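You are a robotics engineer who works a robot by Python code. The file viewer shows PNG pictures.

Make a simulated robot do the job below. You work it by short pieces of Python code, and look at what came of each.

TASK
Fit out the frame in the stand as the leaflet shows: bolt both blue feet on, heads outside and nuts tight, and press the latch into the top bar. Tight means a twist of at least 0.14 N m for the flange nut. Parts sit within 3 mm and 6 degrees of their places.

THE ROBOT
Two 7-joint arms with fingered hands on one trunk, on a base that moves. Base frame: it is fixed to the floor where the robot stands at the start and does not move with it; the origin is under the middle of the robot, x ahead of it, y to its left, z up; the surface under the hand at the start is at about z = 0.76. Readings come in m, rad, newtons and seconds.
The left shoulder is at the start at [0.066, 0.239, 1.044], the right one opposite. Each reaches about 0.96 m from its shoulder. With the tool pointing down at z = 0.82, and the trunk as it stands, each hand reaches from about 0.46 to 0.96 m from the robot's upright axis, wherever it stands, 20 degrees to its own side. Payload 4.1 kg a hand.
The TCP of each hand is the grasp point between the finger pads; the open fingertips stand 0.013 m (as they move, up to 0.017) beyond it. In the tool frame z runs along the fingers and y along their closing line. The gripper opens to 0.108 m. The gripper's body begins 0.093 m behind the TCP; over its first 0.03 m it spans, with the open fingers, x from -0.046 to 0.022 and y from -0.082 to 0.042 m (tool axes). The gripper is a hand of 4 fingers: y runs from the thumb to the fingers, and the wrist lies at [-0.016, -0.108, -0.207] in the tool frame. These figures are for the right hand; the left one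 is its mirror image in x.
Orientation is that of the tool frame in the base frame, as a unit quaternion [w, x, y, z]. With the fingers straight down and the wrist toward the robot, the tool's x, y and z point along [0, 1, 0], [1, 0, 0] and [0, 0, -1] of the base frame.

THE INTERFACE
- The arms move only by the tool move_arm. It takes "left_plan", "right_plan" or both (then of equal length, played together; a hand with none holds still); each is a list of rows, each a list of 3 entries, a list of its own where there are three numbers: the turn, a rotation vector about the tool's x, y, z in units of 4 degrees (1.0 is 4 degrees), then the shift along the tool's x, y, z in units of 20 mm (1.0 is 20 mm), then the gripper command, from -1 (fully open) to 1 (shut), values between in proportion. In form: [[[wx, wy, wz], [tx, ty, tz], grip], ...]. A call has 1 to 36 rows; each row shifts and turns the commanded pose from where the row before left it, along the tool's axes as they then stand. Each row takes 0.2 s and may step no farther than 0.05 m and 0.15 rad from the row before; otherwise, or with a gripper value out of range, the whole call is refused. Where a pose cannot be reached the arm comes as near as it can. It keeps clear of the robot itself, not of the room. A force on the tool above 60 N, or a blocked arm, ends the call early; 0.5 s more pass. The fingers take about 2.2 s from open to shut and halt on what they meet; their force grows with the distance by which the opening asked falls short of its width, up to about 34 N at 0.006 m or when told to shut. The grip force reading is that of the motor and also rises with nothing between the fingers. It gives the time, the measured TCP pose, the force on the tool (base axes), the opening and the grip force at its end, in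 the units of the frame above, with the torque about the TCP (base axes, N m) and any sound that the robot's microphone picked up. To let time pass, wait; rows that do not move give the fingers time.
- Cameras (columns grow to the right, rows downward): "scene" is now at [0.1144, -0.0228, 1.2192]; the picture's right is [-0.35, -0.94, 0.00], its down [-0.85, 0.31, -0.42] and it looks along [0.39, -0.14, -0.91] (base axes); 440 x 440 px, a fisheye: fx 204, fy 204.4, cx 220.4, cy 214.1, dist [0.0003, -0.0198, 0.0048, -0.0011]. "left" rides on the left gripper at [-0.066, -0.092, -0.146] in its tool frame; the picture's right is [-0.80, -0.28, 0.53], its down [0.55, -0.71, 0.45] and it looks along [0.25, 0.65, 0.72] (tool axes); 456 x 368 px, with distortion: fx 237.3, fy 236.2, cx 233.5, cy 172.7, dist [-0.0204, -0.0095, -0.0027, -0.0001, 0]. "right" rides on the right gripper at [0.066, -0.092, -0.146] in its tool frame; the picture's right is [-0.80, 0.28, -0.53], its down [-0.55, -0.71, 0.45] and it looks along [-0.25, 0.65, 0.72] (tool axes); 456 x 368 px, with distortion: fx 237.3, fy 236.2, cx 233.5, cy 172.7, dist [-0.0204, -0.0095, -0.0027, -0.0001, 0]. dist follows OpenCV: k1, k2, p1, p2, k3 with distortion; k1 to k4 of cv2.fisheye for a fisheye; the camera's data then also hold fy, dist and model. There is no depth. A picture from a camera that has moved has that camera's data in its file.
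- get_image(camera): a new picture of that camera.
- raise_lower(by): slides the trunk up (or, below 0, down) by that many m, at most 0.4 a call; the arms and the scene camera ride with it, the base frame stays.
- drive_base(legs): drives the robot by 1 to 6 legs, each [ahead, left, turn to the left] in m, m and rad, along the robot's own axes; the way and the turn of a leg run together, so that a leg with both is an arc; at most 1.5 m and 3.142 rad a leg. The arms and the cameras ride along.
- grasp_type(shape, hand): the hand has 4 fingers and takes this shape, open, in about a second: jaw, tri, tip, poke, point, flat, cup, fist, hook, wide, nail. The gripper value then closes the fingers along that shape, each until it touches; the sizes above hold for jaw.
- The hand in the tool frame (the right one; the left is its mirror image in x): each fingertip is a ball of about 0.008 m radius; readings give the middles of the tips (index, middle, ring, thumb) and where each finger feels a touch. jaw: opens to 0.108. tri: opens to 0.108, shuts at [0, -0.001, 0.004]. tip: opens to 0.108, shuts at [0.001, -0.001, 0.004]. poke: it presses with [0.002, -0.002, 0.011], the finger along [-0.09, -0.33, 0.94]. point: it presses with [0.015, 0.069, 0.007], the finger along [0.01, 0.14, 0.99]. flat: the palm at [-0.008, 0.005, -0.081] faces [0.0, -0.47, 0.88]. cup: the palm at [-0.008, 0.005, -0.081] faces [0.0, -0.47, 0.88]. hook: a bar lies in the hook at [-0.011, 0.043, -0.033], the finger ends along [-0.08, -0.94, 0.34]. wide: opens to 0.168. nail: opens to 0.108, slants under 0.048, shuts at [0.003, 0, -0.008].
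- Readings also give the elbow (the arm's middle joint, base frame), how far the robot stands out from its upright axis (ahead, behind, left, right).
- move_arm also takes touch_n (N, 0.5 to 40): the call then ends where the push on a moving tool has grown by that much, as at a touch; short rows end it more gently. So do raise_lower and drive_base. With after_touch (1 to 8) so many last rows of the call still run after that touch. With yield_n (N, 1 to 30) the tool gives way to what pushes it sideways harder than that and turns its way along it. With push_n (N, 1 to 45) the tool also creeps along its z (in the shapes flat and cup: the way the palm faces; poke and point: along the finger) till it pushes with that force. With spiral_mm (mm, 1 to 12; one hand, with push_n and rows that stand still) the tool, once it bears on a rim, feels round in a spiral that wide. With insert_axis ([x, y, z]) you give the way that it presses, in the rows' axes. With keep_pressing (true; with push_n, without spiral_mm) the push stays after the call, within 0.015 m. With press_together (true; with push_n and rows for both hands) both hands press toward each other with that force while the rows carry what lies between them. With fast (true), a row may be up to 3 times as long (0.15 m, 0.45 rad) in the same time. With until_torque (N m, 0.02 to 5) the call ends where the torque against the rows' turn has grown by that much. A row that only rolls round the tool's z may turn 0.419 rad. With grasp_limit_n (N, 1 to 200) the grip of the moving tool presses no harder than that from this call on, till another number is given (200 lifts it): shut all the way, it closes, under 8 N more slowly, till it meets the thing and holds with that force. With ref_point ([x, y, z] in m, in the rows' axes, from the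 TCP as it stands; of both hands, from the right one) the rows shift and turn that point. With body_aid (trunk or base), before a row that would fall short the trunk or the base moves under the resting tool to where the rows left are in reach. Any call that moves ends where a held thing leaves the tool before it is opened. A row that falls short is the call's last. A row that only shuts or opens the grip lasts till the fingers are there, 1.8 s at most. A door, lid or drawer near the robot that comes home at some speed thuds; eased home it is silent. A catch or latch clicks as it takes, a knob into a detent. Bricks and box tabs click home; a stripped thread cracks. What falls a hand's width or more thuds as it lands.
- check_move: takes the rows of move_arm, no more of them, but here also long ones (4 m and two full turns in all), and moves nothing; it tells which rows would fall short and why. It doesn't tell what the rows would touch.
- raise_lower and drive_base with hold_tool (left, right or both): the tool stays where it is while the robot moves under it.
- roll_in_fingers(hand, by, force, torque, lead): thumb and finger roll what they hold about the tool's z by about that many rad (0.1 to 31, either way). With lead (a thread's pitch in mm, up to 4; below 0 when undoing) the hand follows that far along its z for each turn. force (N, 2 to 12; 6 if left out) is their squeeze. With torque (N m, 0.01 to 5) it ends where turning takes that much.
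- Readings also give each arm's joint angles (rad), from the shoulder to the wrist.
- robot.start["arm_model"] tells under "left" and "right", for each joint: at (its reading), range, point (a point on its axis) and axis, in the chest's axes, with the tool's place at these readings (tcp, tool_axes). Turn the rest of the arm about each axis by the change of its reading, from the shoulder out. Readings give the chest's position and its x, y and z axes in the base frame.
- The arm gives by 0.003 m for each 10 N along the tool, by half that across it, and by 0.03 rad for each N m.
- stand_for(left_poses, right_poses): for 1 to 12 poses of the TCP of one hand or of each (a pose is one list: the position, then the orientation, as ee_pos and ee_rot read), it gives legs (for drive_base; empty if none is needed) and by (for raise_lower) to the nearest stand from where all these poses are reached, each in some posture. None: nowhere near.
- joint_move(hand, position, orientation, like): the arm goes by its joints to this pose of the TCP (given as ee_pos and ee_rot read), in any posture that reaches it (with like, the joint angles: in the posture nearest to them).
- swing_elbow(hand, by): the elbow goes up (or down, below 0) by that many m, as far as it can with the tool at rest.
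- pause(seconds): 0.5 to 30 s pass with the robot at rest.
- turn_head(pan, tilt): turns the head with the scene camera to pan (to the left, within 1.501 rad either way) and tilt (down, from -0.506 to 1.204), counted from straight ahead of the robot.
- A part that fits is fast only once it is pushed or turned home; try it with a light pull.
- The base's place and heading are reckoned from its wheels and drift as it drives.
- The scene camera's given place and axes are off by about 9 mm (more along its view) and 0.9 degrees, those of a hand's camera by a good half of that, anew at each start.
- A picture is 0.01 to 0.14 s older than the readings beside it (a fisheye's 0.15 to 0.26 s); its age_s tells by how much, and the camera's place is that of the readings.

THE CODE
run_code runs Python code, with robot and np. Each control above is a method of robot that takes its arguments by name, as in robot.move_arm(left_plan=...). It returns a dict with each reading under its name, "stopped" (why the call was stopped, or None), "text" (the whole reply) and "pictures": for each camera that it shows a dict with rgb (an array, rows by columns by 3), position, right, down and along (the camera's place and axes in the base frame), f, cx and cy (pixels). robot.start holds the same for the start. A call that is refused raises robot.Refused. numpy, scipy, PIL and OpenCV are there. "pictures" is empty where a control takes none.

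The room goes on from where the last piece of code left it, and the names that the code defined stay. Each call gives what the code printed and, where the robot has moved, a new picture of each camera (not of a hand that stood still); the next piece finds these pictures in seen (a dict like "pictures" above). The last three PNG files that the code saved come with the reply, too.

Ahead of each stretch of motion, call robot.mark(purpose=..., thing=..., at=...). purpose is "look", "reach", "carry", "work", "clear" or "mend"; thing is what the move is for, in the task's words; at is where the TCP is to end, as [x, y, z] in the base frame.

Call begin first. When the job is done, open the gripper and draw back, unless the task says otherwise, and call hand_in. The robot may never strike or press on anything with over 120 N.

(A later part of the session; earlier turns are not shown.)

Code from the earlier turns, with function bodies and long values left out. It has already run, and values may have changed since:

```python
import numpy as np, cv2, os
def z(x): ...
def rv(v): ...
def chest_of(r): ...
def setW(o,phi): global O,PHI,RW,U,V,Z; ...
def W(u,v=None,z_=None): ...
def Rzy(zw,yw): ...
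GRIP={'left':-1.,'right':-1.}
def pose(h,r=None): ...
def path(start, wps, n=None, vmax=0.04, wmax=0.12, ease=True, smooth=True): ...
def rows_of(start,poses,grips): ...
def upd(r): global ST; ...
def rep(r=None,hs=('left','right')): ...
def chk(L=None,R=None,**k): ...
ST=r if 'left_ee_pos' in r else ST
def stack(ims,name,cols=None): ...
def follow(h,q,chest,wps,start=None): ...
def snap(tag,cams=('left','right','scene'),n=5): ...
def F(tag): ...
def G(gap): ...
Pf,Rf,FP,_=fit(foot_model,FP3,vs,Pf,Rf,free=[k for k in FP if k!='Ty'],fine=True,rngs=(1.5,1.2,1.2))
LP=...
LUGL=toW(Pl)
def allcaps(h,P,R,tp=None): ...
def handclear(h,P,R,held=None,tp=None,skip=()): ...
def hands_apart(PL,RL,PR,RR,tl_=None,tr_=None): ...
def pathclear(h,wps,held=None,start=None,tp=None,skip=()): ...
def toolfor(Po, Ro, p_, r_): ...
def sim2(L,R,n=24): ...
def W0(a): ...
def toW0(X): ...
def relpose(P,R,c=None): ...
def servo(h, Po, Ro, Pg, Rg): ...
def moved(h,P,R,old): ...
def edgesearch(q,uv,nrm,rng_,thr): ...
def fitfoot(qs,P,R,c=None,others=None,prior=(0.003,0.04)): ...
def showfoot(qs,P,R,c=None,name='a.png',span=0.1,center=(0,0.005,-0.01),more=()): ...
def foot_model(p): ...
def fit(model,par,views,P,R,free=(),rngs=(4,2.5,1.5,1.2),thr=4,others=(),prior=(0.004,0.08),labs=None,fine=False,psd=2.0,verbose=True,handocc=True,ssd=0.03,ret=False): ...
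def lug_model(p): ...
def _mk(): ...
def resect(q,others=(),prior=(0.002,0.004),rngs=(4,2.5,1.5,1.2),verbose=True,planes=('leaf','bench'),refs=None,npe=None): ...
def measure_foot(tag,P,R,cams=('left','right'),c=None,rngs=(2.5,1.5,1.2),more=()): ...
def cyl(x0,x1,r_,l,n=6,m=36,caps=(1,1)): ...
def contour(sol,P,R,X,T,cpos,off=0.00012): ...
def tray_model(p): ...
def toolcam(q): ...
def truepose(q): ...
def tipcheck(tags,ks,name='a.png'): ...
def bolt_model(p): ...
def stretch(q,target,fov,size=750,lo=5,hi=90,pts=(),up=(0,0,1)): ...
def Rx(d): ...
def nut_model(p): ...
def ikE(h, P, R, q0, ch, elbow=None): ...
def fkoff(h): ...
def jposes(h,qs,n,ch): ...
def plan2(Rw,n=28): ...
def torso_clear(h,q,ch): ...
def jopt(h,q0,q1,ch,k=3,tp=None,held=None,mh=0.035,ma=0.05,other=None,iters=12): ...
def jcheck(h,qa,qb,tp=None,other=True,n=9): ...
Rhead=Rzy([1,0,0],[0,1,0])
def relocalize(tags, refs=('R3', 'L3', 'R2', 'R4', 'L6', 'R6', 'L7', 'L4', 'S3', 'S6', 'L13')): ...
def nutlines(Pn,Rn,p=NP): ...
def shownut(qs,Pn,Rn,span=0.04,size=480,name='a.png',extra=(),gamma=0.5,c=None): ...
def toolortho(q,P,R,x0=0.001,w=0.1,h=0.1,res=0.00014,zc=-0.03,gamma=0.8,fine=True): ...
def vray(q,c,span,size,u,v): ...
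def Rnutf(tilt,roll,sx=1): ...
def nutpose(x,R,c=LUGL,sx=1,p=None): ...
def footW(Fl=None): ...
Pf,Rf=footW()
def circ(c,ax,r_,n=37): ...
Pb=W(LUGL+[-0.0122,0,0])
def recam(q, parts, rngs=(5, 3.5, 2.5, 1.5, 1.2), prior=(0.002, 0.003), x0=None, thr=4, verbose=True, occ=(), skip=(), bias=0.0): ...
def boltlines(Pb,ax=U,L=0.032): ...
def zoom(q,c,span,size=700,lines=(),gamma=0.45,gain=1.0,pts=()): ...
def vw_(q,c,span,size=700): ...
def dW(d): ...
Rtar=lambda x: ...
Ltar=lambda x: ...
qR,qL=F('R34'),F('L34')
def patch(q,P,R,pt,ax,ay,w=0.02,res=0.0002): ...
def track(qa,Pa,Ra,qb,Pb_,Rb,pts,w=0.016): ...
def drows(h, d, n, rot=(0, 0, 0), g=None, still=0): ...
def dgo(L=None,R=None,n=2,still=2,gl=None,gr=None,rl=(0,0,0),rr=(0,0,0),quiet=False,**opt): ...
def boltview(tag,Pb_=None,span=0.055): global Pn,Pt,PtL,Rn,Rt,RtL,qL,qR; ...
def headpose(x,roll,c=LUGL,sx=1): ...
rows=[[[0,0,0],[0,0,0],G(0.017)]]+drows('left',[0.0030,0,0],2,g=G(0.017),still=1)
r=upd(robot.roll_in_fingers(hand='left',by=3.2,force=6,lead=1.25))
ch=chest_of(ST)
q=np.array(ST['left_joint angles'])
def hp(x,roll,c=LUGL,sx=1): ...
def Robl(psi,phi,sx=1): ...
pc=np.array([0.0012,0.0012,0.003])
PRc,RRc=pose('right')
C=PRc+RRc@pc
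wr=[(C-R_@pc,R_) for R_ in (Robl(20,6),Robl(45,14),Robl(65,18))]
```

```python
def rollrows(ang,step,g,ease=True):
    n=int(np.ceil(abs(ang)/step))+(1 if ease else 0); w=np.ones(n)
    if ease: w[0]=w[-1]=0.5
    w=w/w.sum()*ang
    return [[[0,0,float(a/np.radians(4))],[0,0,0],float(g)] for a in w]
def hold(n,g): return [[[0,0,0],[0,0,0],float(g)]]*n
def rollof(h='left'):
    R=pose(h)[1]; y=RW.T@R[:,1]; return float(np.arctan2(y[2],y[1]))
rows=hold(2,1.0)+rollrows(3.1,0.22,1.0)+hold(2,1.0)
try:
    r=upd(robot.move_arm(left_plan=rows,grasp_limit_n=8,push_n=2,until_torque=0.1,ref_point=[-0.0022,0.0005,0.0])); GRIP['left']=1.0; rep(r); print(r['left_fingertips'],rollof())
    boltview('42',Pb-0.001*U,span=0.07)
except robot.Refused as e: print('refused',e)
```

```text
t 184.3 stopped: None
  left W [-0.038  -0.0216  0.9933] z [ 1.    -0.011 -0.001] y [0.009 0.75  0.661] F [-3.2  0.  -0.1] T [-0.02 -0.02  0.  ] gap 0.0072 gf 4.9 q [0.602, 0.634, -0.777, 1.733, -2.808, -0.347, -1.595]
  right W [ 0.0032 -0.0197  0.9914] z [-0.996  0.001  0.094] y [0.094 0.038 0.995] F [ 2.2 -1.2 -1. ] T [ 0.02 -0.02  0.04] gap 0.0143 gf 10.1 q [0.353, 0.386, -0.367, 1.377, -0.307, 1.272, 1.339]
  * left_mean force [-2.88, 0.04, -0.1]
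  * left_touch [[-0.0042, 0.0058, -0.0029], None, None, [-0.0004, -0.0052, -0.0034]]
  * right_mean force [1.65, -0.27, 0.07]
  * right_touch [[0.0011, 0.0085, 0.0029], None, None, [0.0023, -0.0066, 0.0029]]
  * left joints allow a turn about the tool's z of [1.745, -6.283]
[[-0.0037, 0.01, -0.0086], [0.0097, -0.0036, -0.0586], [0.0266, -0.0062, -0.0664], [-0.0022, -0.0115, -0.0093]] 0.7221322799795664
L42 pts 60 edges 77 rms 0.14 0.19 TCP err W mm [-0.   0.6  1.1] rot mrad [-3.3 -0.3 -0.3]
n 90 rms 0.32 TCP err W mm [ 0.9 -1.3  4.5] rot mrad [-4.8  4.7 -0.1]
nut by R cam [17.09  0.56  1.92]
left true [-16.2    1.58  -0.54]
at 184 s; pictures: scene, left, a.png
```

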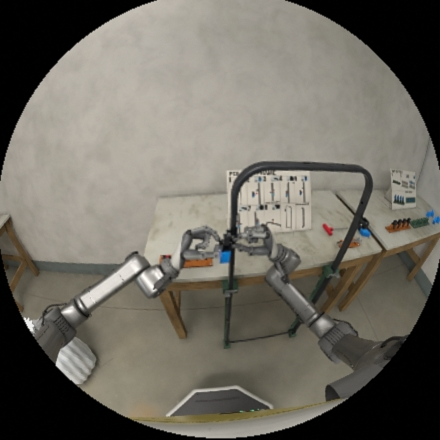

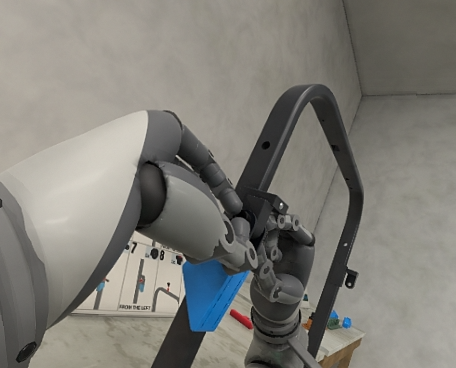

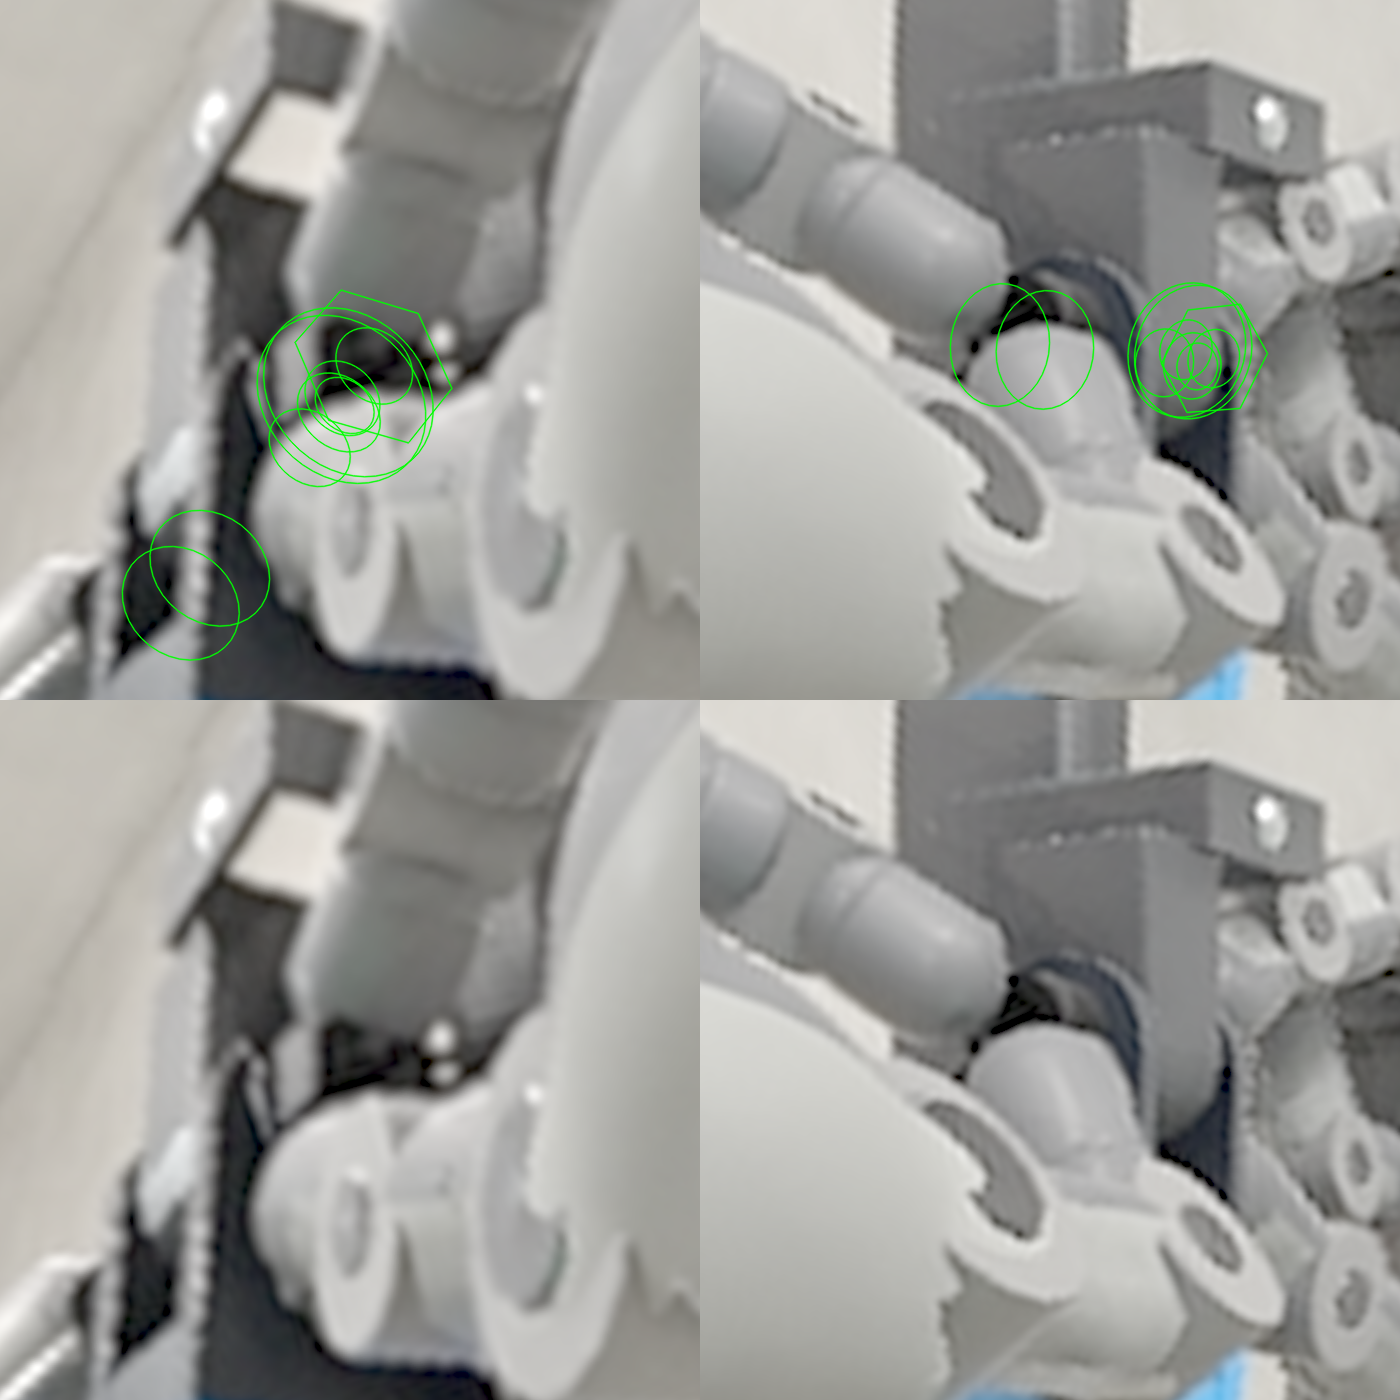

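```python
lugs=(lug_model(LP)[3],W(LUGL),RW)
recam(qR,[(lug_model,LP,W(LUGL),RW)],x0=F('R41')['e'],rngs=(1.5,1.2),prior=(0.004,0.004)); qR['e']=F('R41')['e'].copy()
best=None
for a in (-4,0,4,8):
    P_,R_,_,ob=fit(foot_model,FP,[(qL,None),(qR,None)],Pf,RW@Rx(a) if False else RW@rv([np.radians(a),0,0]),fine=True,others=[lugs],rngs=(4,2.5,1.5,1.2),prior=(0.001,0.05)); relpose(P_,R_)
    n=sum(len(o[0]) for o in ob)
    if best is None or n>best[0]: best=(n,P_,R_)
showfoot([qL,qR],best[1],best[2],span=0.16,center=(0,0,-0.03))
```

```text
n 47 rms 0.27 TCP err W mm [-1.1 -0.4  3.8] rot mrad [ 6.5 -0.1 -1. ]
n [40, 50] rms px 0.3 moved mm [ 0.6  0.8 -0.6] deg [-0.8 -0.6 -0.8] sd [0.23 0.09 0.09] [0.11 0.26 0.25] scale [0.035 0.038] {}
rel to lug mm [ 1.43  0.85 -2.07] rot deg [-4.81 -0.63 -0.74]
n [45, 73] rms px 0.3 moved mm [ 1.  -0.2 -0.5] deg [ 1.7  2.9 -0.8] sd [0.17 0.08 0.08] [0.1  0.23 0.23] scale [0.021 0.002] {}
rel to lug mm [ 1.81 -0.16 -1.98] rot deg [ 1.7   2.93 -0.79]
n [45, 78] rms px 0.29 moved mm [-1.3  1.   1.6] deg [-1.2  3.4  2.4] sd [0.17 0.09 0.07] [0.1  0.21 0.21] scale [-0.027  0.001] {}
rel to lug mm [-0.48  1.01  0.07] rot deg [2.77 3.35 2.48]
n [51, 45] rms px 0.25 moved mm [-0.1  0.7 -0.5] deg [-2.   1.   1.3] sd [0.18 0.08 0.07] [0.15 0.27 0.26] scale [0.021 0.06 ] {}
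rel to lug mm [ 0.69  0.74 -2.  ] rot deg [5.96 0.9  1.33]
at 184 s; pictures: a.png
```

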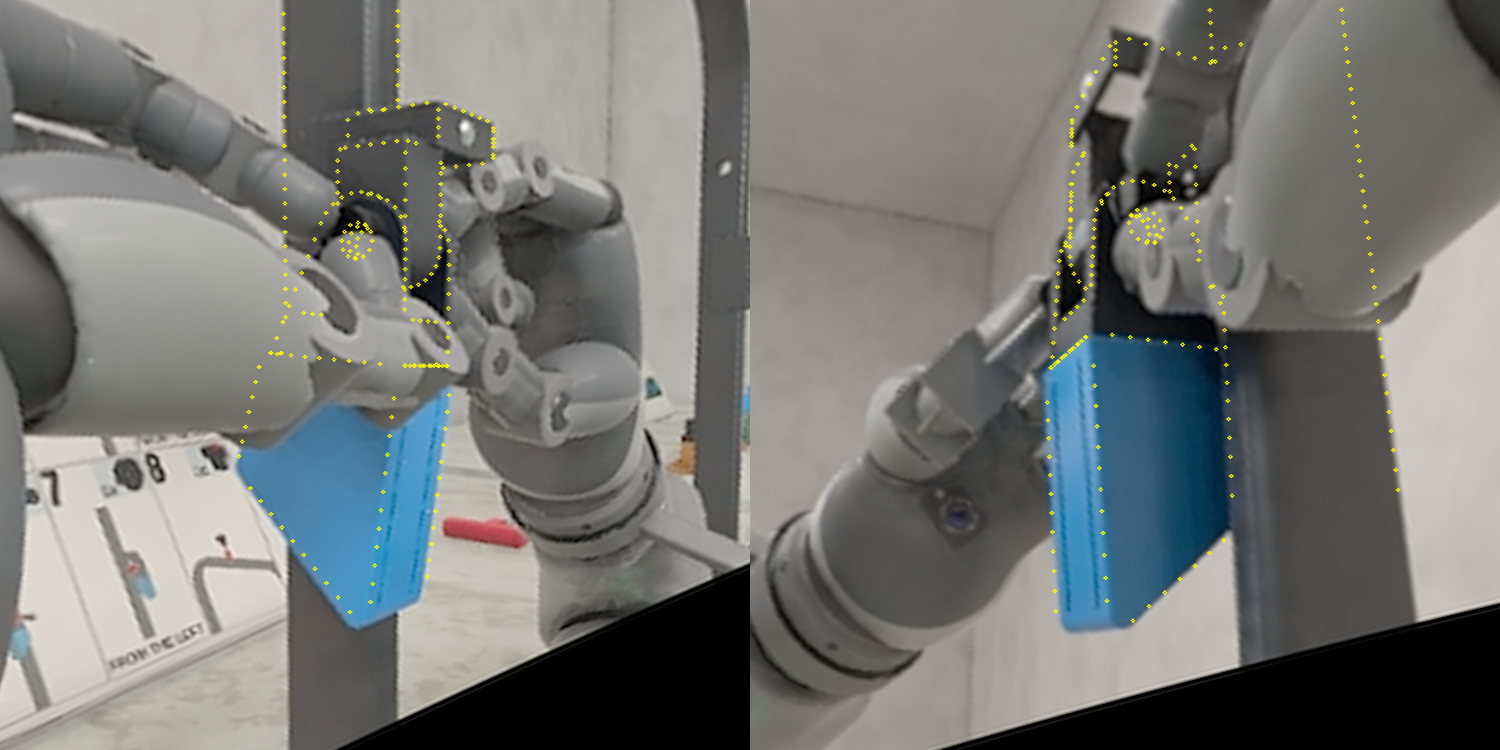

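```python
def fspheres(sx=1,op=0.0):
    I=[((1,12.2+op,2.5),7),((3,22+op*0.8,-11.5),8),((5,32+op*0.5,-38),9),((8,31,-75),10)]
    T=[((1,-10.7-op,2.5),7.5),((1,-24-op*0.8,-18.5),10),((0,-38-op*0.5,-55),12),((0,-42,-90),20)]
    S=[];N=[]
    for nm,Fg in(('index',I),('thumb',T)):
        a,b=np.array(Fg[0][0]),np.array(Fg[1][0]); d=(a-b)/np.linalg.norm(a-b); S.append((*(a+3.5*d),5)); N.append(nm)
        for (a,ra),(b,rb) in zip(Fg[:-1],Fg[1:]):
            for f in np.linspace(0,1,10): S.append((*(np.array(a)*(1-f)+np.array(b)*f),ra*(1-f)+rb*f)); N.append(nm)
    for p in((-9,20,-30),(-9,0,-35),(-9,-4,-45),(-27,15,-38),(-27,-4,-48)): S.append((*p,9)); N.append('curl')
    S=np.array(S,float); S[:,0]*=sx; return S,np.array(N)
def polyd(P2,poly):
    poly=np.array(poly,np.float32); return np.array([max(0,-cv2.pointPolygonTest(poly,(float(a),float(b)),True)) for a,b in P2])
def fclear(Pmm,R,sx=1,hs=1,fa=0.0,op=0.0,show=False):
    # Pmm: TCP rel. lug (W axes, mm), R in W axes
    S,N=fspheres(hs,op); X=S[:,:3]@R.T+Pmm; X[:,0]*=sx; o={}
    B={'ringF':((1,-12.3,22.4),(29.5,-10,33)),'ringI':((27,-12.3,22.4),(29.5,12.6,33)),'sleeve':((14.2,12.6,-14),(32.4,47,36)),'post':((15.6,17.3,-300),(31,44.3,200)),'lug':((-7.9,-9.2,-9),(7.9,9.2,30))}
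    D={k:np.linalg.norm(np.maximum(0,np.maximum(np.array(lo)-X,X-np.array(hi))),axis=1) for k,(lo,hi) in B.items()}
    Y=X@rv([np.radians(fa),0,0]); ear=[(10.7*np.cos(a),10.7*np.sin(a)) for a in np.linspace(0.5,np.pi,9)]+[(-12.5,-26),(23,-26),(21.8,-16.5)]
    D['fork']=np.hypot(np.maximum(0,np.abs(Y[:,0])-12.2),polyd(Y[:,1:],ear)); D['blue']=np.hypot(np.maximum(0,np.abs(Y[:,0])-13.4),polyd(Y[:,1:],[(-13.4,-26.6),(-10.6,-85.6),(29.1,-55.3),(23.4,-26.6)]))
    for k,d in D.items():
        d=d-S[:,3]; i=d.argmin(); o[k]=(round(float(d[i]),1),str(N[i]))
    return o
PRc,RRc=pose('right'); RwR=RW.T@RRc
print('now',fclear(np.array([22.5,0,0.5])-RwR@pc*1000,RwR))
for psi in (30,45,60,75,90):
    for phi in (10,15,20):
        R_=RW.T@Robl(psi,phi); print(psi,phi,fclear(np.array([20,0,0])-R_@[1,0.7,3],R_))
```

```text
now {'ringF': (4.1, 'index'), 'ringI': (-0.7, 'index'), 'sleeve': (4.9, 'thumb'), 'post': (9.0, 'thumb'), 'lug': (6.2, 'thumb'), 'fork': (1.9, 'thumb'), 'blue': (9.4, 'thumb')}
30 10 {'ringF': (-4.4, 'index'), 'ringI': (-4.4, 'index'), 'sleeve': (3.4, 'thumb'), 'post': (8.1, 'thumb'), 'lug': (5.0, 'thumb'), 'fork': (0.7, 'thumb'), 'blue': (8.3, 'thumb')}
30 15 {'ringF': (-3.0, 'index'), 'ringI': (-3.0, 'index'), 'sleeve': (2.4, 'thumb'), 'post': (7.1, 'thumb'), 'lug': (5.0, 'thumb'), 'fork': (0.7, 'thumb'), 'blue': (8.3, 'thumb')}
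30 20 {'ringF': (-1.3, 'index'), 'ringI': (-1.3, 'index'), 'sleeve': (1.4, 'thumb'), 'post': (6.1, 'thumb'), 'lug': (5.0, 'thumb'), 'fork': (0.7, 'thumb'), 'blue': (8.4, 'thumb')}
45 10 {'ringF': (-3.5, 'index'), 'ringI': (-3.5, 'index'), 'sleeve': (3.5, 'thumb'), 'post': (8.2, 'thumb'), 'lug': (5.2, 'thumb'), 'fork': (0.7, 'thumb'), 'blue': (7.3, 'thumb')}
45 15 {'ringF': (-1.6, 'index'), 'ringI': (-1.6, 'index'), 'sleeve': (2.5, 'thumb'), 'post': (7.2, 'thumb'), 'lug': (5.1, 'thumb'), 'fork': (0.7, 'thumb'), 'blue': (7.2, 'thumb')}
45 20 {'ringF': (0.3, 'index'), 'ringI': (0.3, 'index'), 'sleeve': (1.5, 'thumb'), 'post': (6.2, 'thumb'), 'lug': (5.1, 'thumb'), 'fork': (0.7, 'thumb'), 'blue': (7.1, 'thumb')}
60 10 {'ringF': (-2.3, 'index'), 'ringI': (-2.0, 'index'), 'sleeve': (3.5, 'thumb'), 'post': (8.2, 'thumb'), 'lug': (5.1, 'thumb'), 'fork': (0.6, 'thumb'), 'blue': (5.3, 'thumb')}
60 15 {'ringF': (-0.5, 'index'), 'ringI': (-0.0, 'index'), 'sleeve': (2.6, 'thumb'), 'post': (7.3, 'thumb'), 'lug': (5.0, 'thumb'), 'fork': (0.6, 'thumb'), 'blue': (5.0, 'thumb')}
60 20 {'ringF': (1.3, 'index'), 'ringI': (1.7, 'index'), 'sleeve': (1.6, 'thumb'), 'post': (6.3, 'thumb'), 'lug': (5.0, 'thumb'), 'fork': (0.6, 'thumb'), 'blue': (4.9, 'thumb')}
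75 10 {'ringF': (-1.8, 'index'), 'ringI': (0.3, 'index'), 'sleeve': (3.6, 'thumb'), 'post': (8.3, 'thumb'), 'lug': (4.9, 'thumb'), 'fork': (0.4, 'thumb'), 'blue': (1.8, 'thumb')}
75 15 {'ringF': (0.0, 'index'), 'ringI': (1.8, 'index'), 'sleeve': (2.6, 'thumb'), 'post': (7.3, 'thumb'), 'lug': (4.9, 'thumb'), 'fork': (0.4, 'thumb'), 'blue': (1.6, 'thumb')}
75 20 {'ringF': (1.7, 'index'), 'ringI': (3.3, 'index'), 'sleeve': (1.7, 'thumb'), 'post': (6.4, 'thumb'), 'lug': (4.9, 'thumb'), 'fork': (0.4, 'thumb'), 'blue': (1.5, 'thumb')}
90 10 {'ringF': (-1.8, 'index'), 'ringI': (2.7, 'index'), 'sleeve': (3.5, 'thumb'), 'post': (8.2, 'thumb'), 'lug': (3.6, 'index'), 'fork': (-1.6, 'thumb'), 'blue': (-3.0, 'thumb')}
90 15 {'ringF': (0.0, 'index'), 'ringI': (3.7, 'index'), 'sleeve': (2.6, 'thumb'), 'post': (7.3, 'thumb'), 'lug': (3.9, 'index'), 'fork': (-1.8, 'thumb'), 'blue': (-3.3, 'thumb')}
90 20 {'ringF': (1.7, 'index'), 'ringI': (4.9, 'index'), 'sleeve': (1.7, 'thumb'), 'post': (6.4, 'thumb'), 'lug': (4.1, 'index'), 'fork': (-1.6, 'thumb'), 'blue': (-3.4, 'thumb')}
at 184 s; pictures: none, as the robot has not moved
```

```python
def Robt(psi,phi,tilt,sx=1):
    R_=RW.T@Robl(psi,phi,sx); ax=np.cross([sx,0,0],R_[:,1]); ax/=np.linalg.norm(ax)
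    return RW@rv(-ax*np.radians(tilt))@R_
print((RW.T@Robt(0,-2,5.4)).round(3),RwR.round(3))
seq=[(0,8,7),(5,18,8),(20,22,7),(35,22,4),(50,21,2),(65,20,0)]
for s_ in seq:
    R_=RW.T@Robt(*s_); print(s_,fclear(np.array([23,0,0])-R_@[1,0.7,3],R_,fa=3))
C=PRc+RRc@pc
wr=[(C-Robt(*s_)@pc,Robt(*s_)) for s_ in seq]
chk(R=wr)
for x in follow('right',np.array(ST['right_joint angles']),ch,wr): print(x)
print(torso_clear('right',x[0],ch))
```

```text
[[ 0.     0.094 -0.996]
 [-0.999  0.035  0.003]
 [ 0.035  0.995  0.094]] [[ 0.002  0.094 -0.996]
 [-0.999  0.038  0.001]
 [ 0.038  0.995  0.094]]
(0, 8, 7) {'ringF': (2.7, 'index'), 'ringI': (0.3, 'index'), 'sleeve': (2.2, 'thumb'), 'post': (5.6, 'thumb'), 'lug': (6.5, 'thumb'), 'fork': (2.2, 'thumb'), 'blue': (9.5, 'thumb')}
(5, 18, 8) {'ringF': (2.0, 'index'), 'ringI': (1.4, 'index'), 'sleeve': (-0.0, 'thumb'), 'post': (3.0, 'thumb'), 'lug': (6.4, 'thumb'), 'fork': (2.1, 'thumb'), 'blue': (9.5, 'thumb')}
(20, 22, 7) {'ringF': (1.9, 'index'), 'ringI': (1.9, 'index'), 'sleeve': (0.6, 'thumb'), 'post': (4.8, 'thumb'), 'lug': (6.6, 'thumb'), 'fork': (2.3, 'thumb'), 'blue': (9.4, 'thumb')}
(35, 22, 4) {'ringF': (1.2, 'index'), 'ringI': (1.2, 'index'), 'sleeve': (1.1, 'thumb'), 'post': (5.8, 'thumb'), 'lug': (7.3, 'thumb'), 'fork': (2.9, 'thumb'), 'blue': (9.3, 'thumb')}
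(50, 21, 2) {'ringF': (1.2, 'index'), 'ringI': (1.2, 'index'), 'sleeve': (1.4, 'thumb'), 'post': (6.1, 'thumb'), 'lug': (7.6, 'thumb'), 'fork': (3.2, 'thumb'), 'blue': (8.5, 'thumb')}
(65, 20, 0) {'ringF': (1.5, 'index'), 'ringI': (1.5, 'index'), 'sleeve': (1.6, 'thumb'), 'post': (6.3, 'thumb'), 'lug': (7.9, 'thumb'), 'fork': (3.5, 'thumb'), 'blue': (6.8, 'thumb')}
14 rows: every row is in reach
(array([ 0.42,  0.36, -0.36,  1.27, -0.32,  1.43,  1.21]), np.float64(0.0), (np.float64(0.041), 'wr-postL'), (array([ 0.25, -0.32,  0.85]), array([0.2 , 0.02, 0.86])))
(array([ 0.43,  0.33, -0.33,  1.24, -0.35,  1.51,  1.05]), np.float64(0.0), (np.float64(0.04), 'wr-postL'), (array([ 0.24, -0.31,  0.85]), array([0.19, 0.02, 0.86])))
(array([ 0.31,  0.26, -0.25,  1.37, -0.39,  1.36,  0.89]), np.float64(0.0), (np.float64(0.042), 'wr-postL'), (array([ 0.23, -0.36,  0.83]), array([ 0.19, -0.02,  0.85])))
(array([ 0.18,  0.16, -0.18,  1.52, -0.45,  1.17,  0.76]), np.float64(0.0), (np.float64(0.044), 'wr-lugL'), (array([ 0.2 , -0.41,  0.8 ]), array([ 0.17, -0.07,  0.84])))
(array([ 0.06,  0.01, -0.13,  1.64, -0.5 ,  1.02,  0.62]), np.float64(0.0), (np.float64(0.039), 'wr-lugL'), (array([ 0.14, -0.45,  0.79]), array([ 0.14, -0.12,  0.83])))
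(array([-0.03, -0.17, -0.1 ,  1.71, -0.55,  0.93,  0.43]), np.float64(0.0), (np.float64(0.035), 'wr-lugL'), (array([ 0.08, -0.49,  0.79]), array([ 0.1 , -0.16,  0.83])))
-0.02672120231255279
at 184 s; pictures: scene
```

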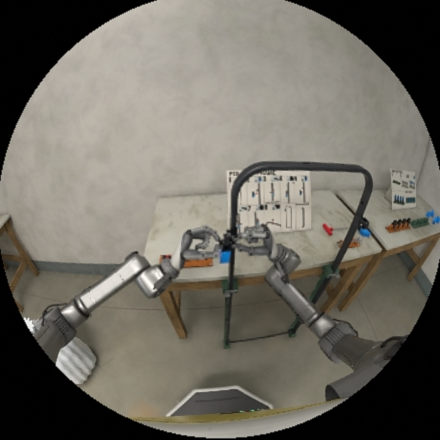

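```python
seq=[(5,9,7),(16,18,7),(35,22,4),(50,21,2),(63,20,0)]
wr=[(C-Robt(*s_)@pc,Robt(*s_)) for s_ in seq]
g=G(0.03)
lrows=hold(2,g)+drows('left',[-0.016,0,0],2,g=g)+rollrows(-8.3,0.39,g)+hold(1,g)
n=len(lrows); rrows=hold(2,1.0)+rows_of(pose('right'),path(pose('right'),wr,n-5),[1.0]*(n-5))+hold(3,1.0)
robot.mark(purpose='work',thing='wind the wrist back for the next turn of the left bolt; nut held',at=(pose('left')[0]-0.016*U).tolist())
r=upd(robot.move_arm(left_plan=lrows,right_plan=rrows,grasp_limit_n=6)); GRIP['left']=g; rep(r); print(r['right_fingertips'],rollof())
fs=snap('43',n=8); qR,qL=fs['right'],fs['left']
```

```text
t 191.9 stopped: None
  left W [-0.0528 -0.0213  0.9941] z [ 1.    -0.009  0.005] y [ 0.007  0.265 -0.964] F [-0.4  0.3  0.4] T [-0.04  0.01 -0.01] gap 0.0314 gf 0.1 q [0.634, 0.497, -0.525, 2.154, 1.19, -1.286, 2.615]
  right W [ 0.0014 -0.024   0.9906] z [-0.457  0.836  0.303] y [-0.002 -0.342  0.94 ] F [-0.1  0.2  0.4] T [0.01 0.03 0.04] gap 0.0137 gf 6.3 q [-0.016, 0.059, -0.309, 1.772, -0.216, 0.822, 0.19]
  * right_touch [[0.0008, 0.009, 0.0045], None, None, [-0.0003, -0.0041, 0.0023]]
  * left joints allow a turn about the tool's z of [6.283, -1.571]
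  * right joints allow a turn about the tool's z of [0.524, -2.094]
[[0.0008, 0.0132, 0.0034], [-0.0093, -0.0016, -0.0638], [-0.0265, -0.004, -0.0706], [0.0008, -0.0102, 0.0025]] -1.3027173948355832
at 192 s; pictures: scene, right, left
```

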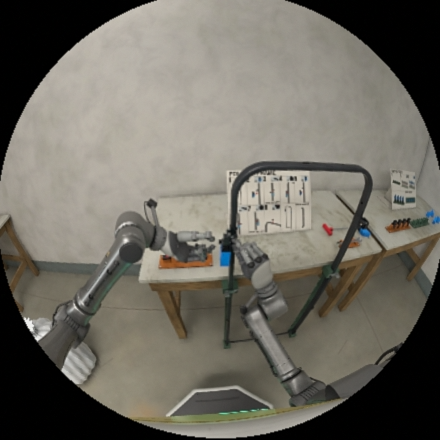

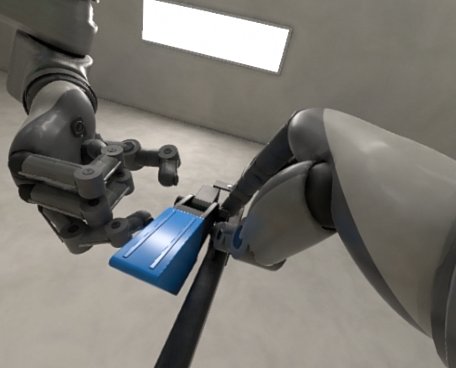

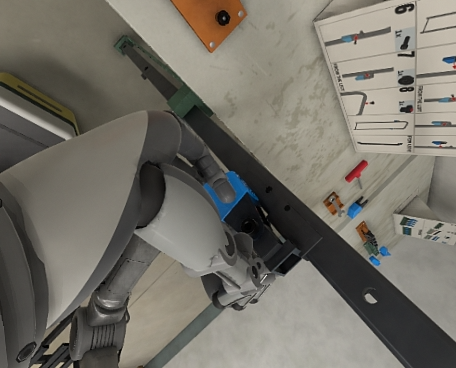

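```python
lugpart=[(lug_model,LP,W(LUGL),RW)]
resect(qL,rngs=(0,2.5,1.8,1.2)); recam(qR,lugpart,rngs=(4,2.5,1.5,1.2))
res=[]
for a in (-7,-3,1,4):
    P_,R_,_,ob=fit(foot_model,FP,[(qL,None),(qR,None)],Pf,RW@rv([np.radians(a),0,0]),fine=True,others=[lugs],rngs=(4,2.5,1.5,1.2),prior=(0.001,0.05)); relpose(P_,R_); res.append((sum(len(o[0]) for o in ob),P_,R_))
_,Pf2,Rf2=max(res,key=lambda x:x[0])
showfoot([qL,qR],Pf2,Rf2,span=0.16,center=(0,0,-0.02),name='b.png')
Pn=W(LUGL+[0.017,0,0]); Rn=RW@np.diag([-1.,-1,1])@rv([np.radians(70),0,0])
ln=boltlines(Pb-0.001*U)+nutlines(Pn,Rn); c=W(LUGL+[0.003,0,0])
stack([zoom(qR,c,0.065,lines=ln,gain=1.2),zoom(qL,c,0.07,lines=ln,gain=1.1),zoom(qR,c,0.065,gain=1.2),zoom(qL,c,0.07,gain=1.1)],'a.png',2)
```

```text
L43 pts 364 edges 131 rms 0.15 0.26 TCP err W mm [ 0.2 -1.2 -2.5] rot mrad [ 1.5  1.9 -4.2]
n 76 rms 0.26 TCP err W mm [ 0.6 -1.   2.4] rot mrad [ 2.8  1.4 -3.1]
n [47, 81] rms px 0.27 moved mm [ 2.5 -0.8 -0.6] deg [-0.3  3.  -2.7] sd [0.11 0.09 0.09] [0.14 0.14 0.2 ] scale [ 0.008 -0.028] {}
rel to lug mm [ 3.3  -0.83 -2.08] rot deg [-7.28  2.81 -2.89]
n [60, 66] rms px 0.3 moved mm [ 0.5  1.3 -0.9] deg [-6.7 -1.9  2. ] sd [0.11 0.09 0.12] [0.19 0.13 0.17] scale [-0.05   0.002] {}
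rel to lug mm [ 1.35  1.25 -2.39] rot deg [-9.7  -1.87  2.03]
n [47, 60] rms px 0.32 moved mm [ 0.9  0.7 -0.1] deg [-7.  -0.7  2.5] sd [0.12 0.12 0.17] [0.33 0.17 0.17] scale [-0.088  0.026] {}
rel to lug mm [ 1.67  0.74 -1.62] rot deg [-6.02 -0.71  2.47]
n [32, 52] rms px 0.32 moved mm [ 0.1  0.5 -1.9] deg [ 0.  -0.1  2.3] sd [0.11 0.14 0.13] [0.34 0.18 0.19] scale [-0.094  0.064] {}
rel to lug mm [ 0.86  0.52 -3.41] rot deg [ 4.02 -0.13  2.33]
at 192 s; pictures: b.png, a.png
```

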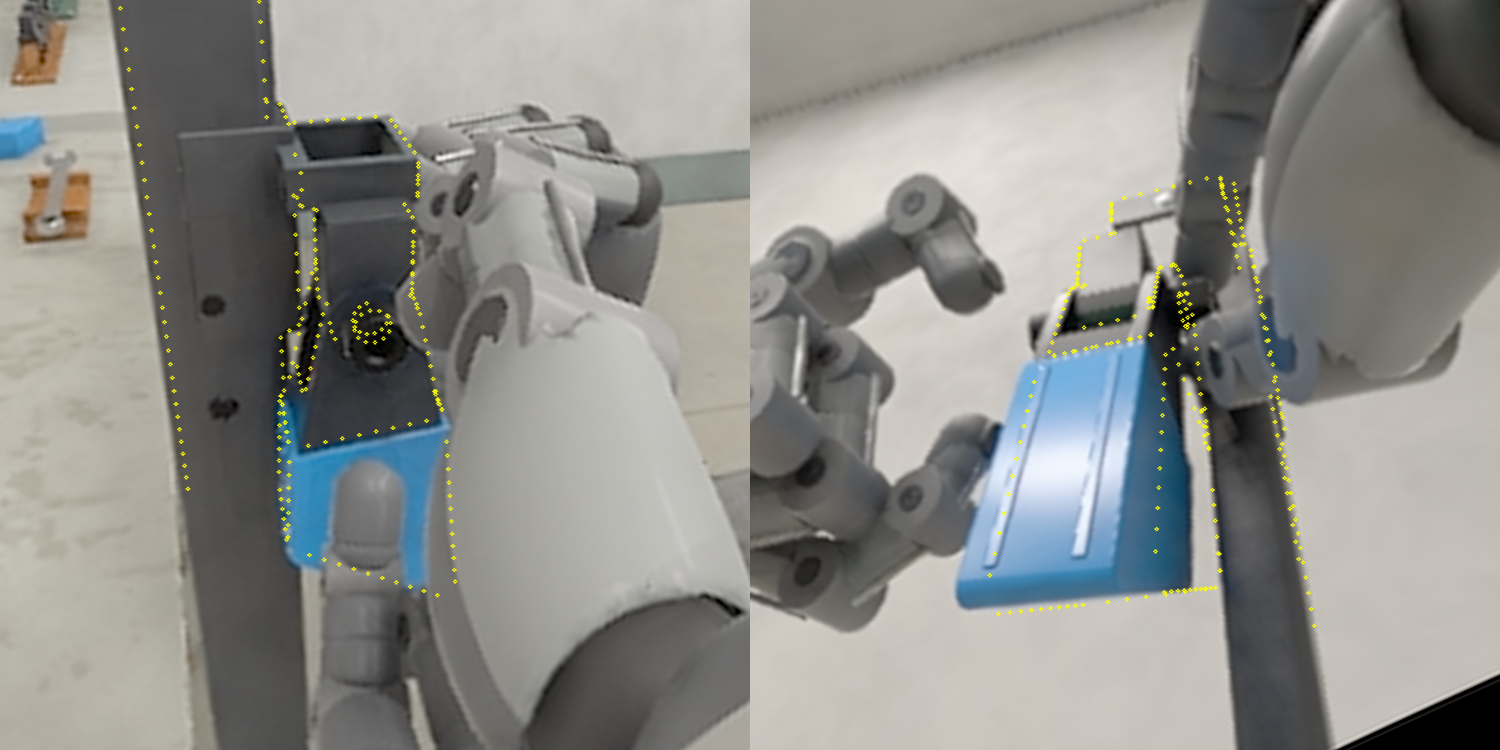

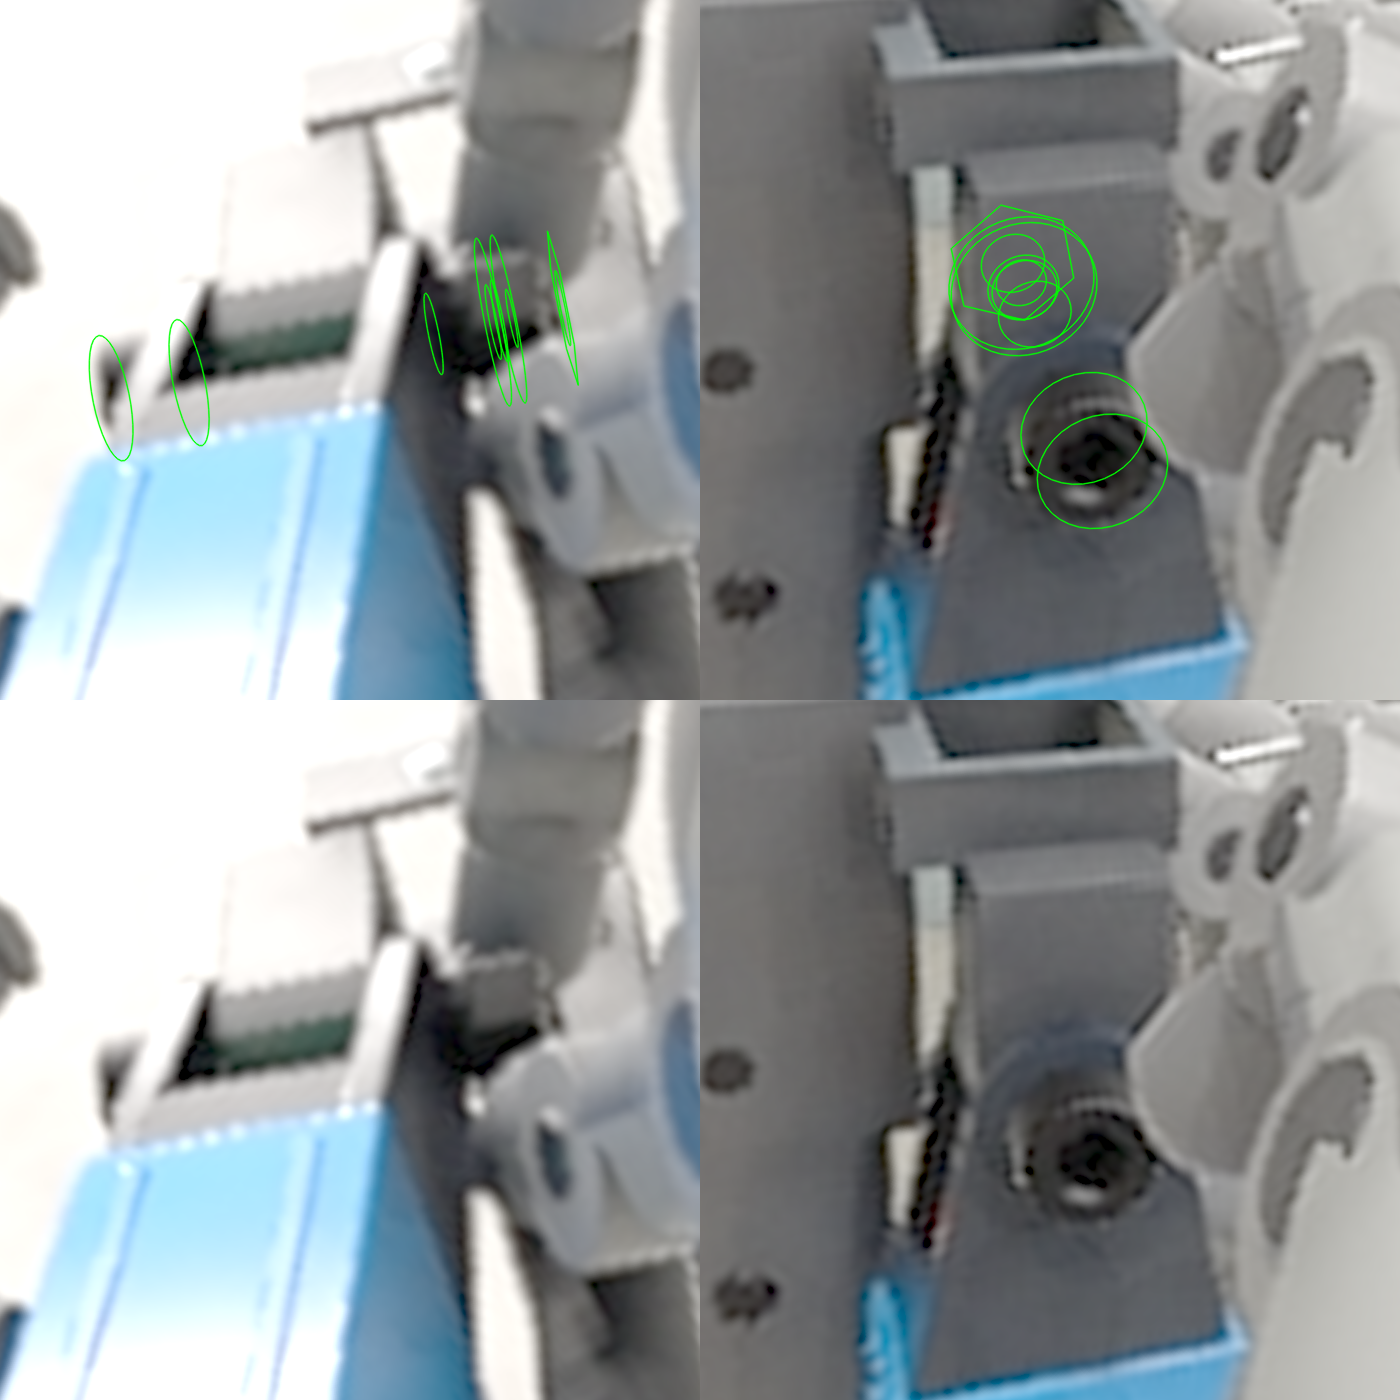

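```python
robot.mark(purpose='work',thing='screw the left bolt into the flange nut',at=W(LUGL+[-0.0138,0,0]).tolist())
r=dgo(L=[0.0165,-0.0015,0.0032],R=[-0.002,0,0],n=4,still=0,gl=G(0.02),touch_n=4)
rows=hold(2,1.0)+rollrows(8.7,0.28,1.0)+hold(1,1.0); print(len(rows))
r=upd(robot.move_arm(left_plan=rows,grasp_limit_n=10,push_n=4,until_torque=0.07,ref_point=[-0.0022,0.0003,0.0])); GRIP['left']=1.0; rep(r); print(r['left_fingertips'],rollof())
def jointview(tag,gap=0.015):
    global qR,qL
    e0=qR['e']; fs=snap(tag,('left','right'),n=8); qR,qL=fs['right'],fs['left']
    resect(qL,rngs=(0,2.5,1.8,1.2)); recam(qR,lugpart,rngs=(2.5,1.5,1.2),x0=e0)
    Pn=W(LUGL+[gap,0,0]); ln=boltlines(Pb)[:2]+nutlines(Pn,Rn); c=W(LUGL+[0.003,0,0])
    stack([zoom(qR,c,0.065,lines=ln,gamma=0.65),zoom(qL,c,0.07,lines=ln,gamma=0.55),zoom(qR,c,0.065,gamma=0.65),zoom(qL,c,0.07,gamma=0.55)],'a.png',2)
jointview('44',0.0122)
```

```text
t 193.4 stopped: None
  left W [-0.0381 -0.0219  0.9959] z [ 1.    -0.009  0.005] y [ 0.007  0.265 -0.964] F [ 0.5 -0.3  1.3] T [0.   0.03 0.02] gap 0.0204 gf 0.1 q [0.651, 0.469, -0.548, 2.147, 1.161, -1.286, 2.639]
  right W [ 0.0003 -0.0233  0.9907] z [-0.457  0.836  0.303] y [-0.002 -0.342  0.94 ] F [ 1.  -0.3  0.1] T [-0.02 -0.01  0.05] gap 0.0137 gf 6.0 q [-0.005, 0.127, -0.377, 1.798, -0.089, 0.796, 0.079]
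  * right_touch [[0.0003, 0.0085, 0.0048], None, None, [0.0, -0.0044, 0.0027]]
  * left joints allow a turn about the tool's z of [6.283, -1.571]
  * right joints allow a turn about the tool's z of [0.698, -2.094]
36
t 202.4 stopped: None
  left W [-0.0324 -0.0227  0.9978] z [ 1.    -0.012  0.001] y [0.004 0.427 0.904] F [-5.7 -8.7  2.5] T [0.   0.02 0.01] gap 0.0076 gf 10.2 q [0.672, 0.585, -0.813, 1.566, -2.883, -0.679, -1.838]
  right W [-0.0001 -0.0248  0.9912] z [-0.455  0.837  0.304] y [-0.003 -0.343  0.939] F [ 2.2 -0.7  1.3] T [ 0.02  0.02 -0.06] gap 0.0114 gf 6.1 q [-0.005, 0.127, -0.377, 1.798, -0.089, 0.794, 0.079]
  * left_touch [[-0.0009, 0.0072, -0.0046], None, None, [-0.0002, -0.0054, -0.0053]]
  * right_touch [[0.0014, 0.0097, 0.0037], None, None, [0.0027, -0.0067, 0.0058]]
  * left joints allow a turn about the tool's z of [1.396, -6.283]
[[-0.003, 0.011, -0.0084], [0.0083, -0.003, -0.06], [0.0272, -0.0061, -0.0676], [-0.0013, -0.009, -0.01]] 1.1291375451037833
L44 pts 109 edges 56 rms 0.09 0.21 TCP err W mm [-0.6 -1.2 -0.2] rot mrad [-2.1 -1.3 -0.1]
n 73 rms 0.3 TCP err W mm [ 0.6 -3.3  0.8] rot mrad [ 3.  -0.5 -2.2]
at 202 s; pictures: scene, left, a.png
```

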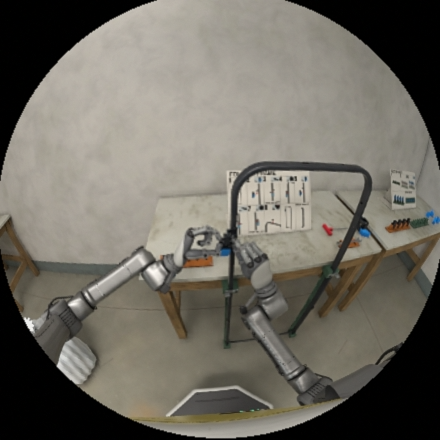

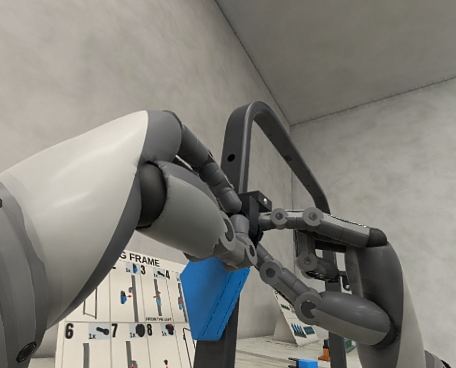

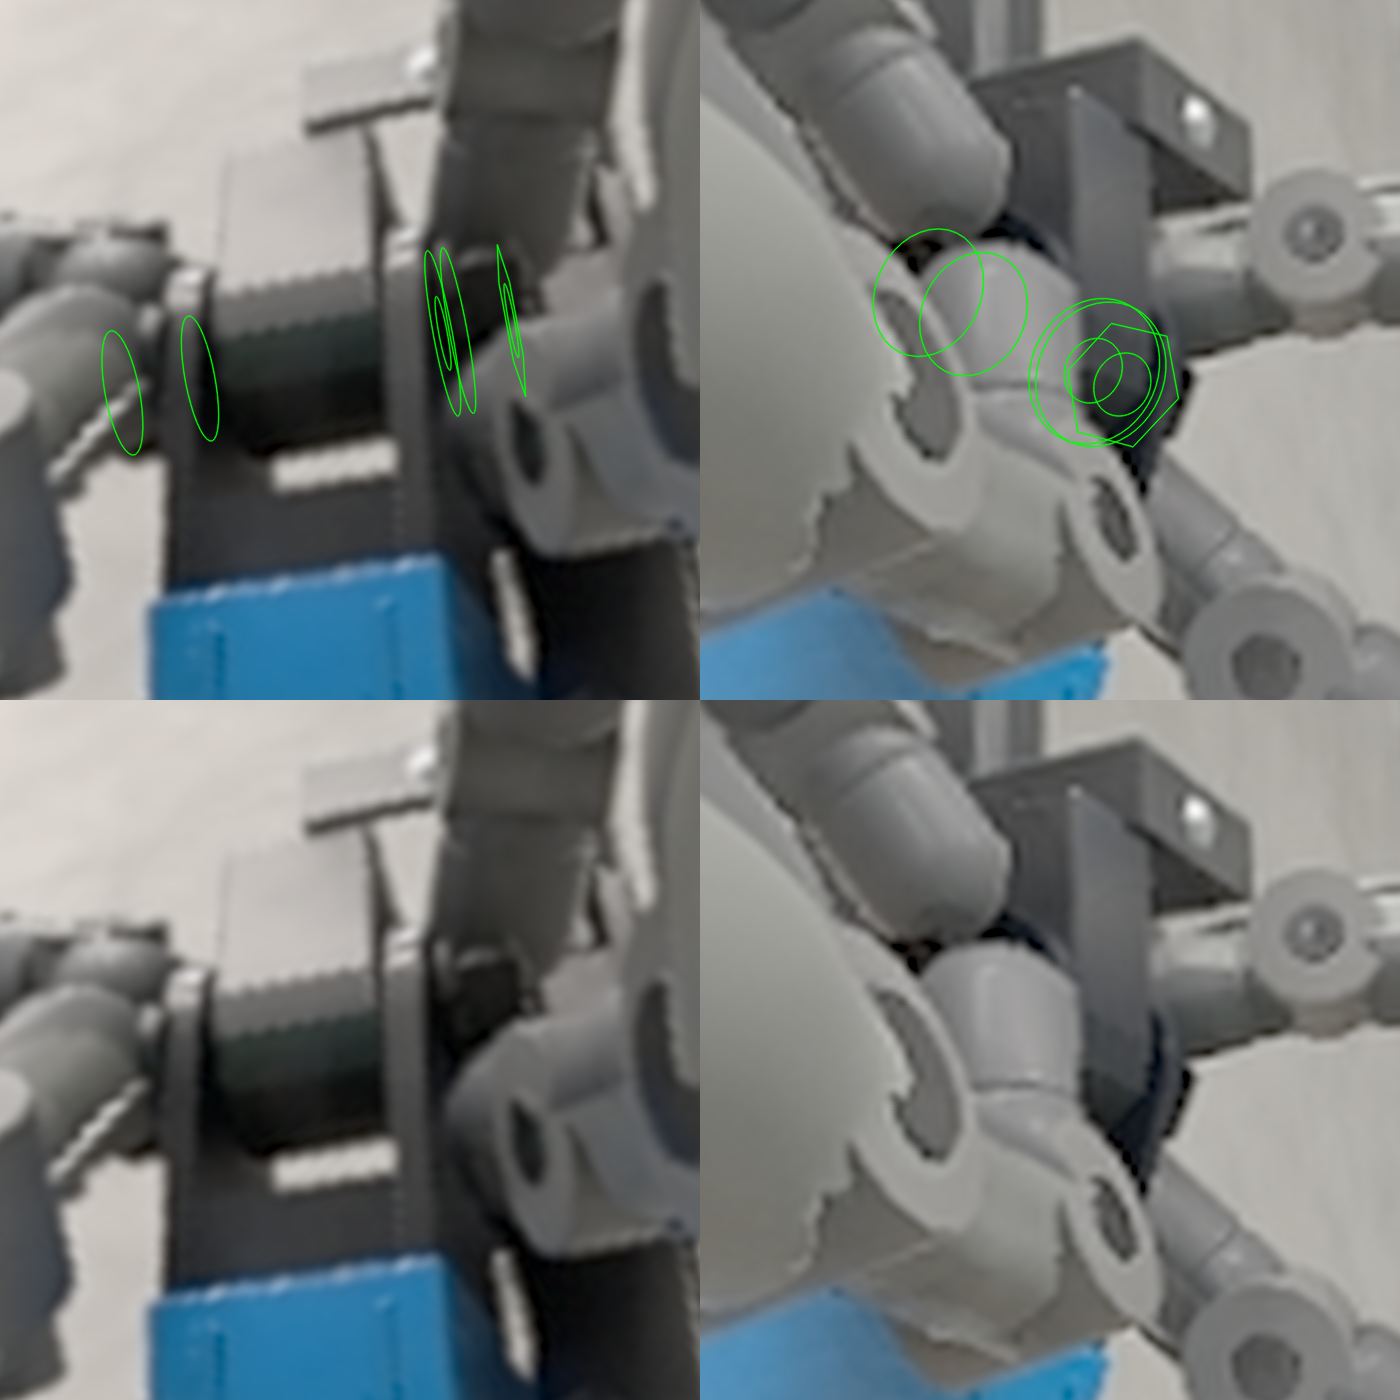

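```python
def fitfoot(qs,angs,c=None,sx=1,show=True,name='b.png',span=0.16,P0=None,prior=(0.001,0.05),rngs=(4,2.5,1.5,1.2)):
    c=LUGL if c is None else c; ls=(lug_model(dict(LP,sx=float(sx)))[3],W(c),RW); res=[]
    for a in angs:
        P_,R_,_,ob=fit(foot_model,FP,[(q,None) for q in qs],W(c+[0,0,-0.0008]) if P0 is None else P0,RW@rv([np.radians(a),0,0]),fine=True,others=[ls],rngs=rngs,prior=prior,verbose=False,ssd=0.015)
        n=sum(float(np.sum(o[3])) for o in ob if len(o[0])); print(a,'score',round(n,1),end=' '); relpose(P_,R_,c); res.append((n,P_,R_))
    _,P_,R_=max(res,key=lambda x:x[0])
    if show: showfoot(qs,P_,R_,c,span=span,center=(0,0,-0.025),name=name)
    return P_,R_
Pf2,Rf2=fitfoot([qL,qR],(4,8,12,16,20))
```

```text
4 score 83.6 rel to lug mm [-0.21  0.37 -2.91] rot deg [ 2.11 -0.41 -1.44]
8 score 98.5 rel to lug mm [ 0.23 -1.59  0.29] rot deg [ 9.3  -1.03 -1.31]
12 score 76.4 rel to lug mm [-0.03  0.   -0.88] rot deg [11.15 -0.17 -2.95]
16 score 120.7 rel to lug mm [ 0.45 -0.54 -2.78] rot deg [18.63  2.44 -3.27]
20 score 117.8 rel to lug mm [-1.43 -0.47 -1.48] rot deg [22.42 -1.83  3.14]
at 202 s; pictures: b.png
```

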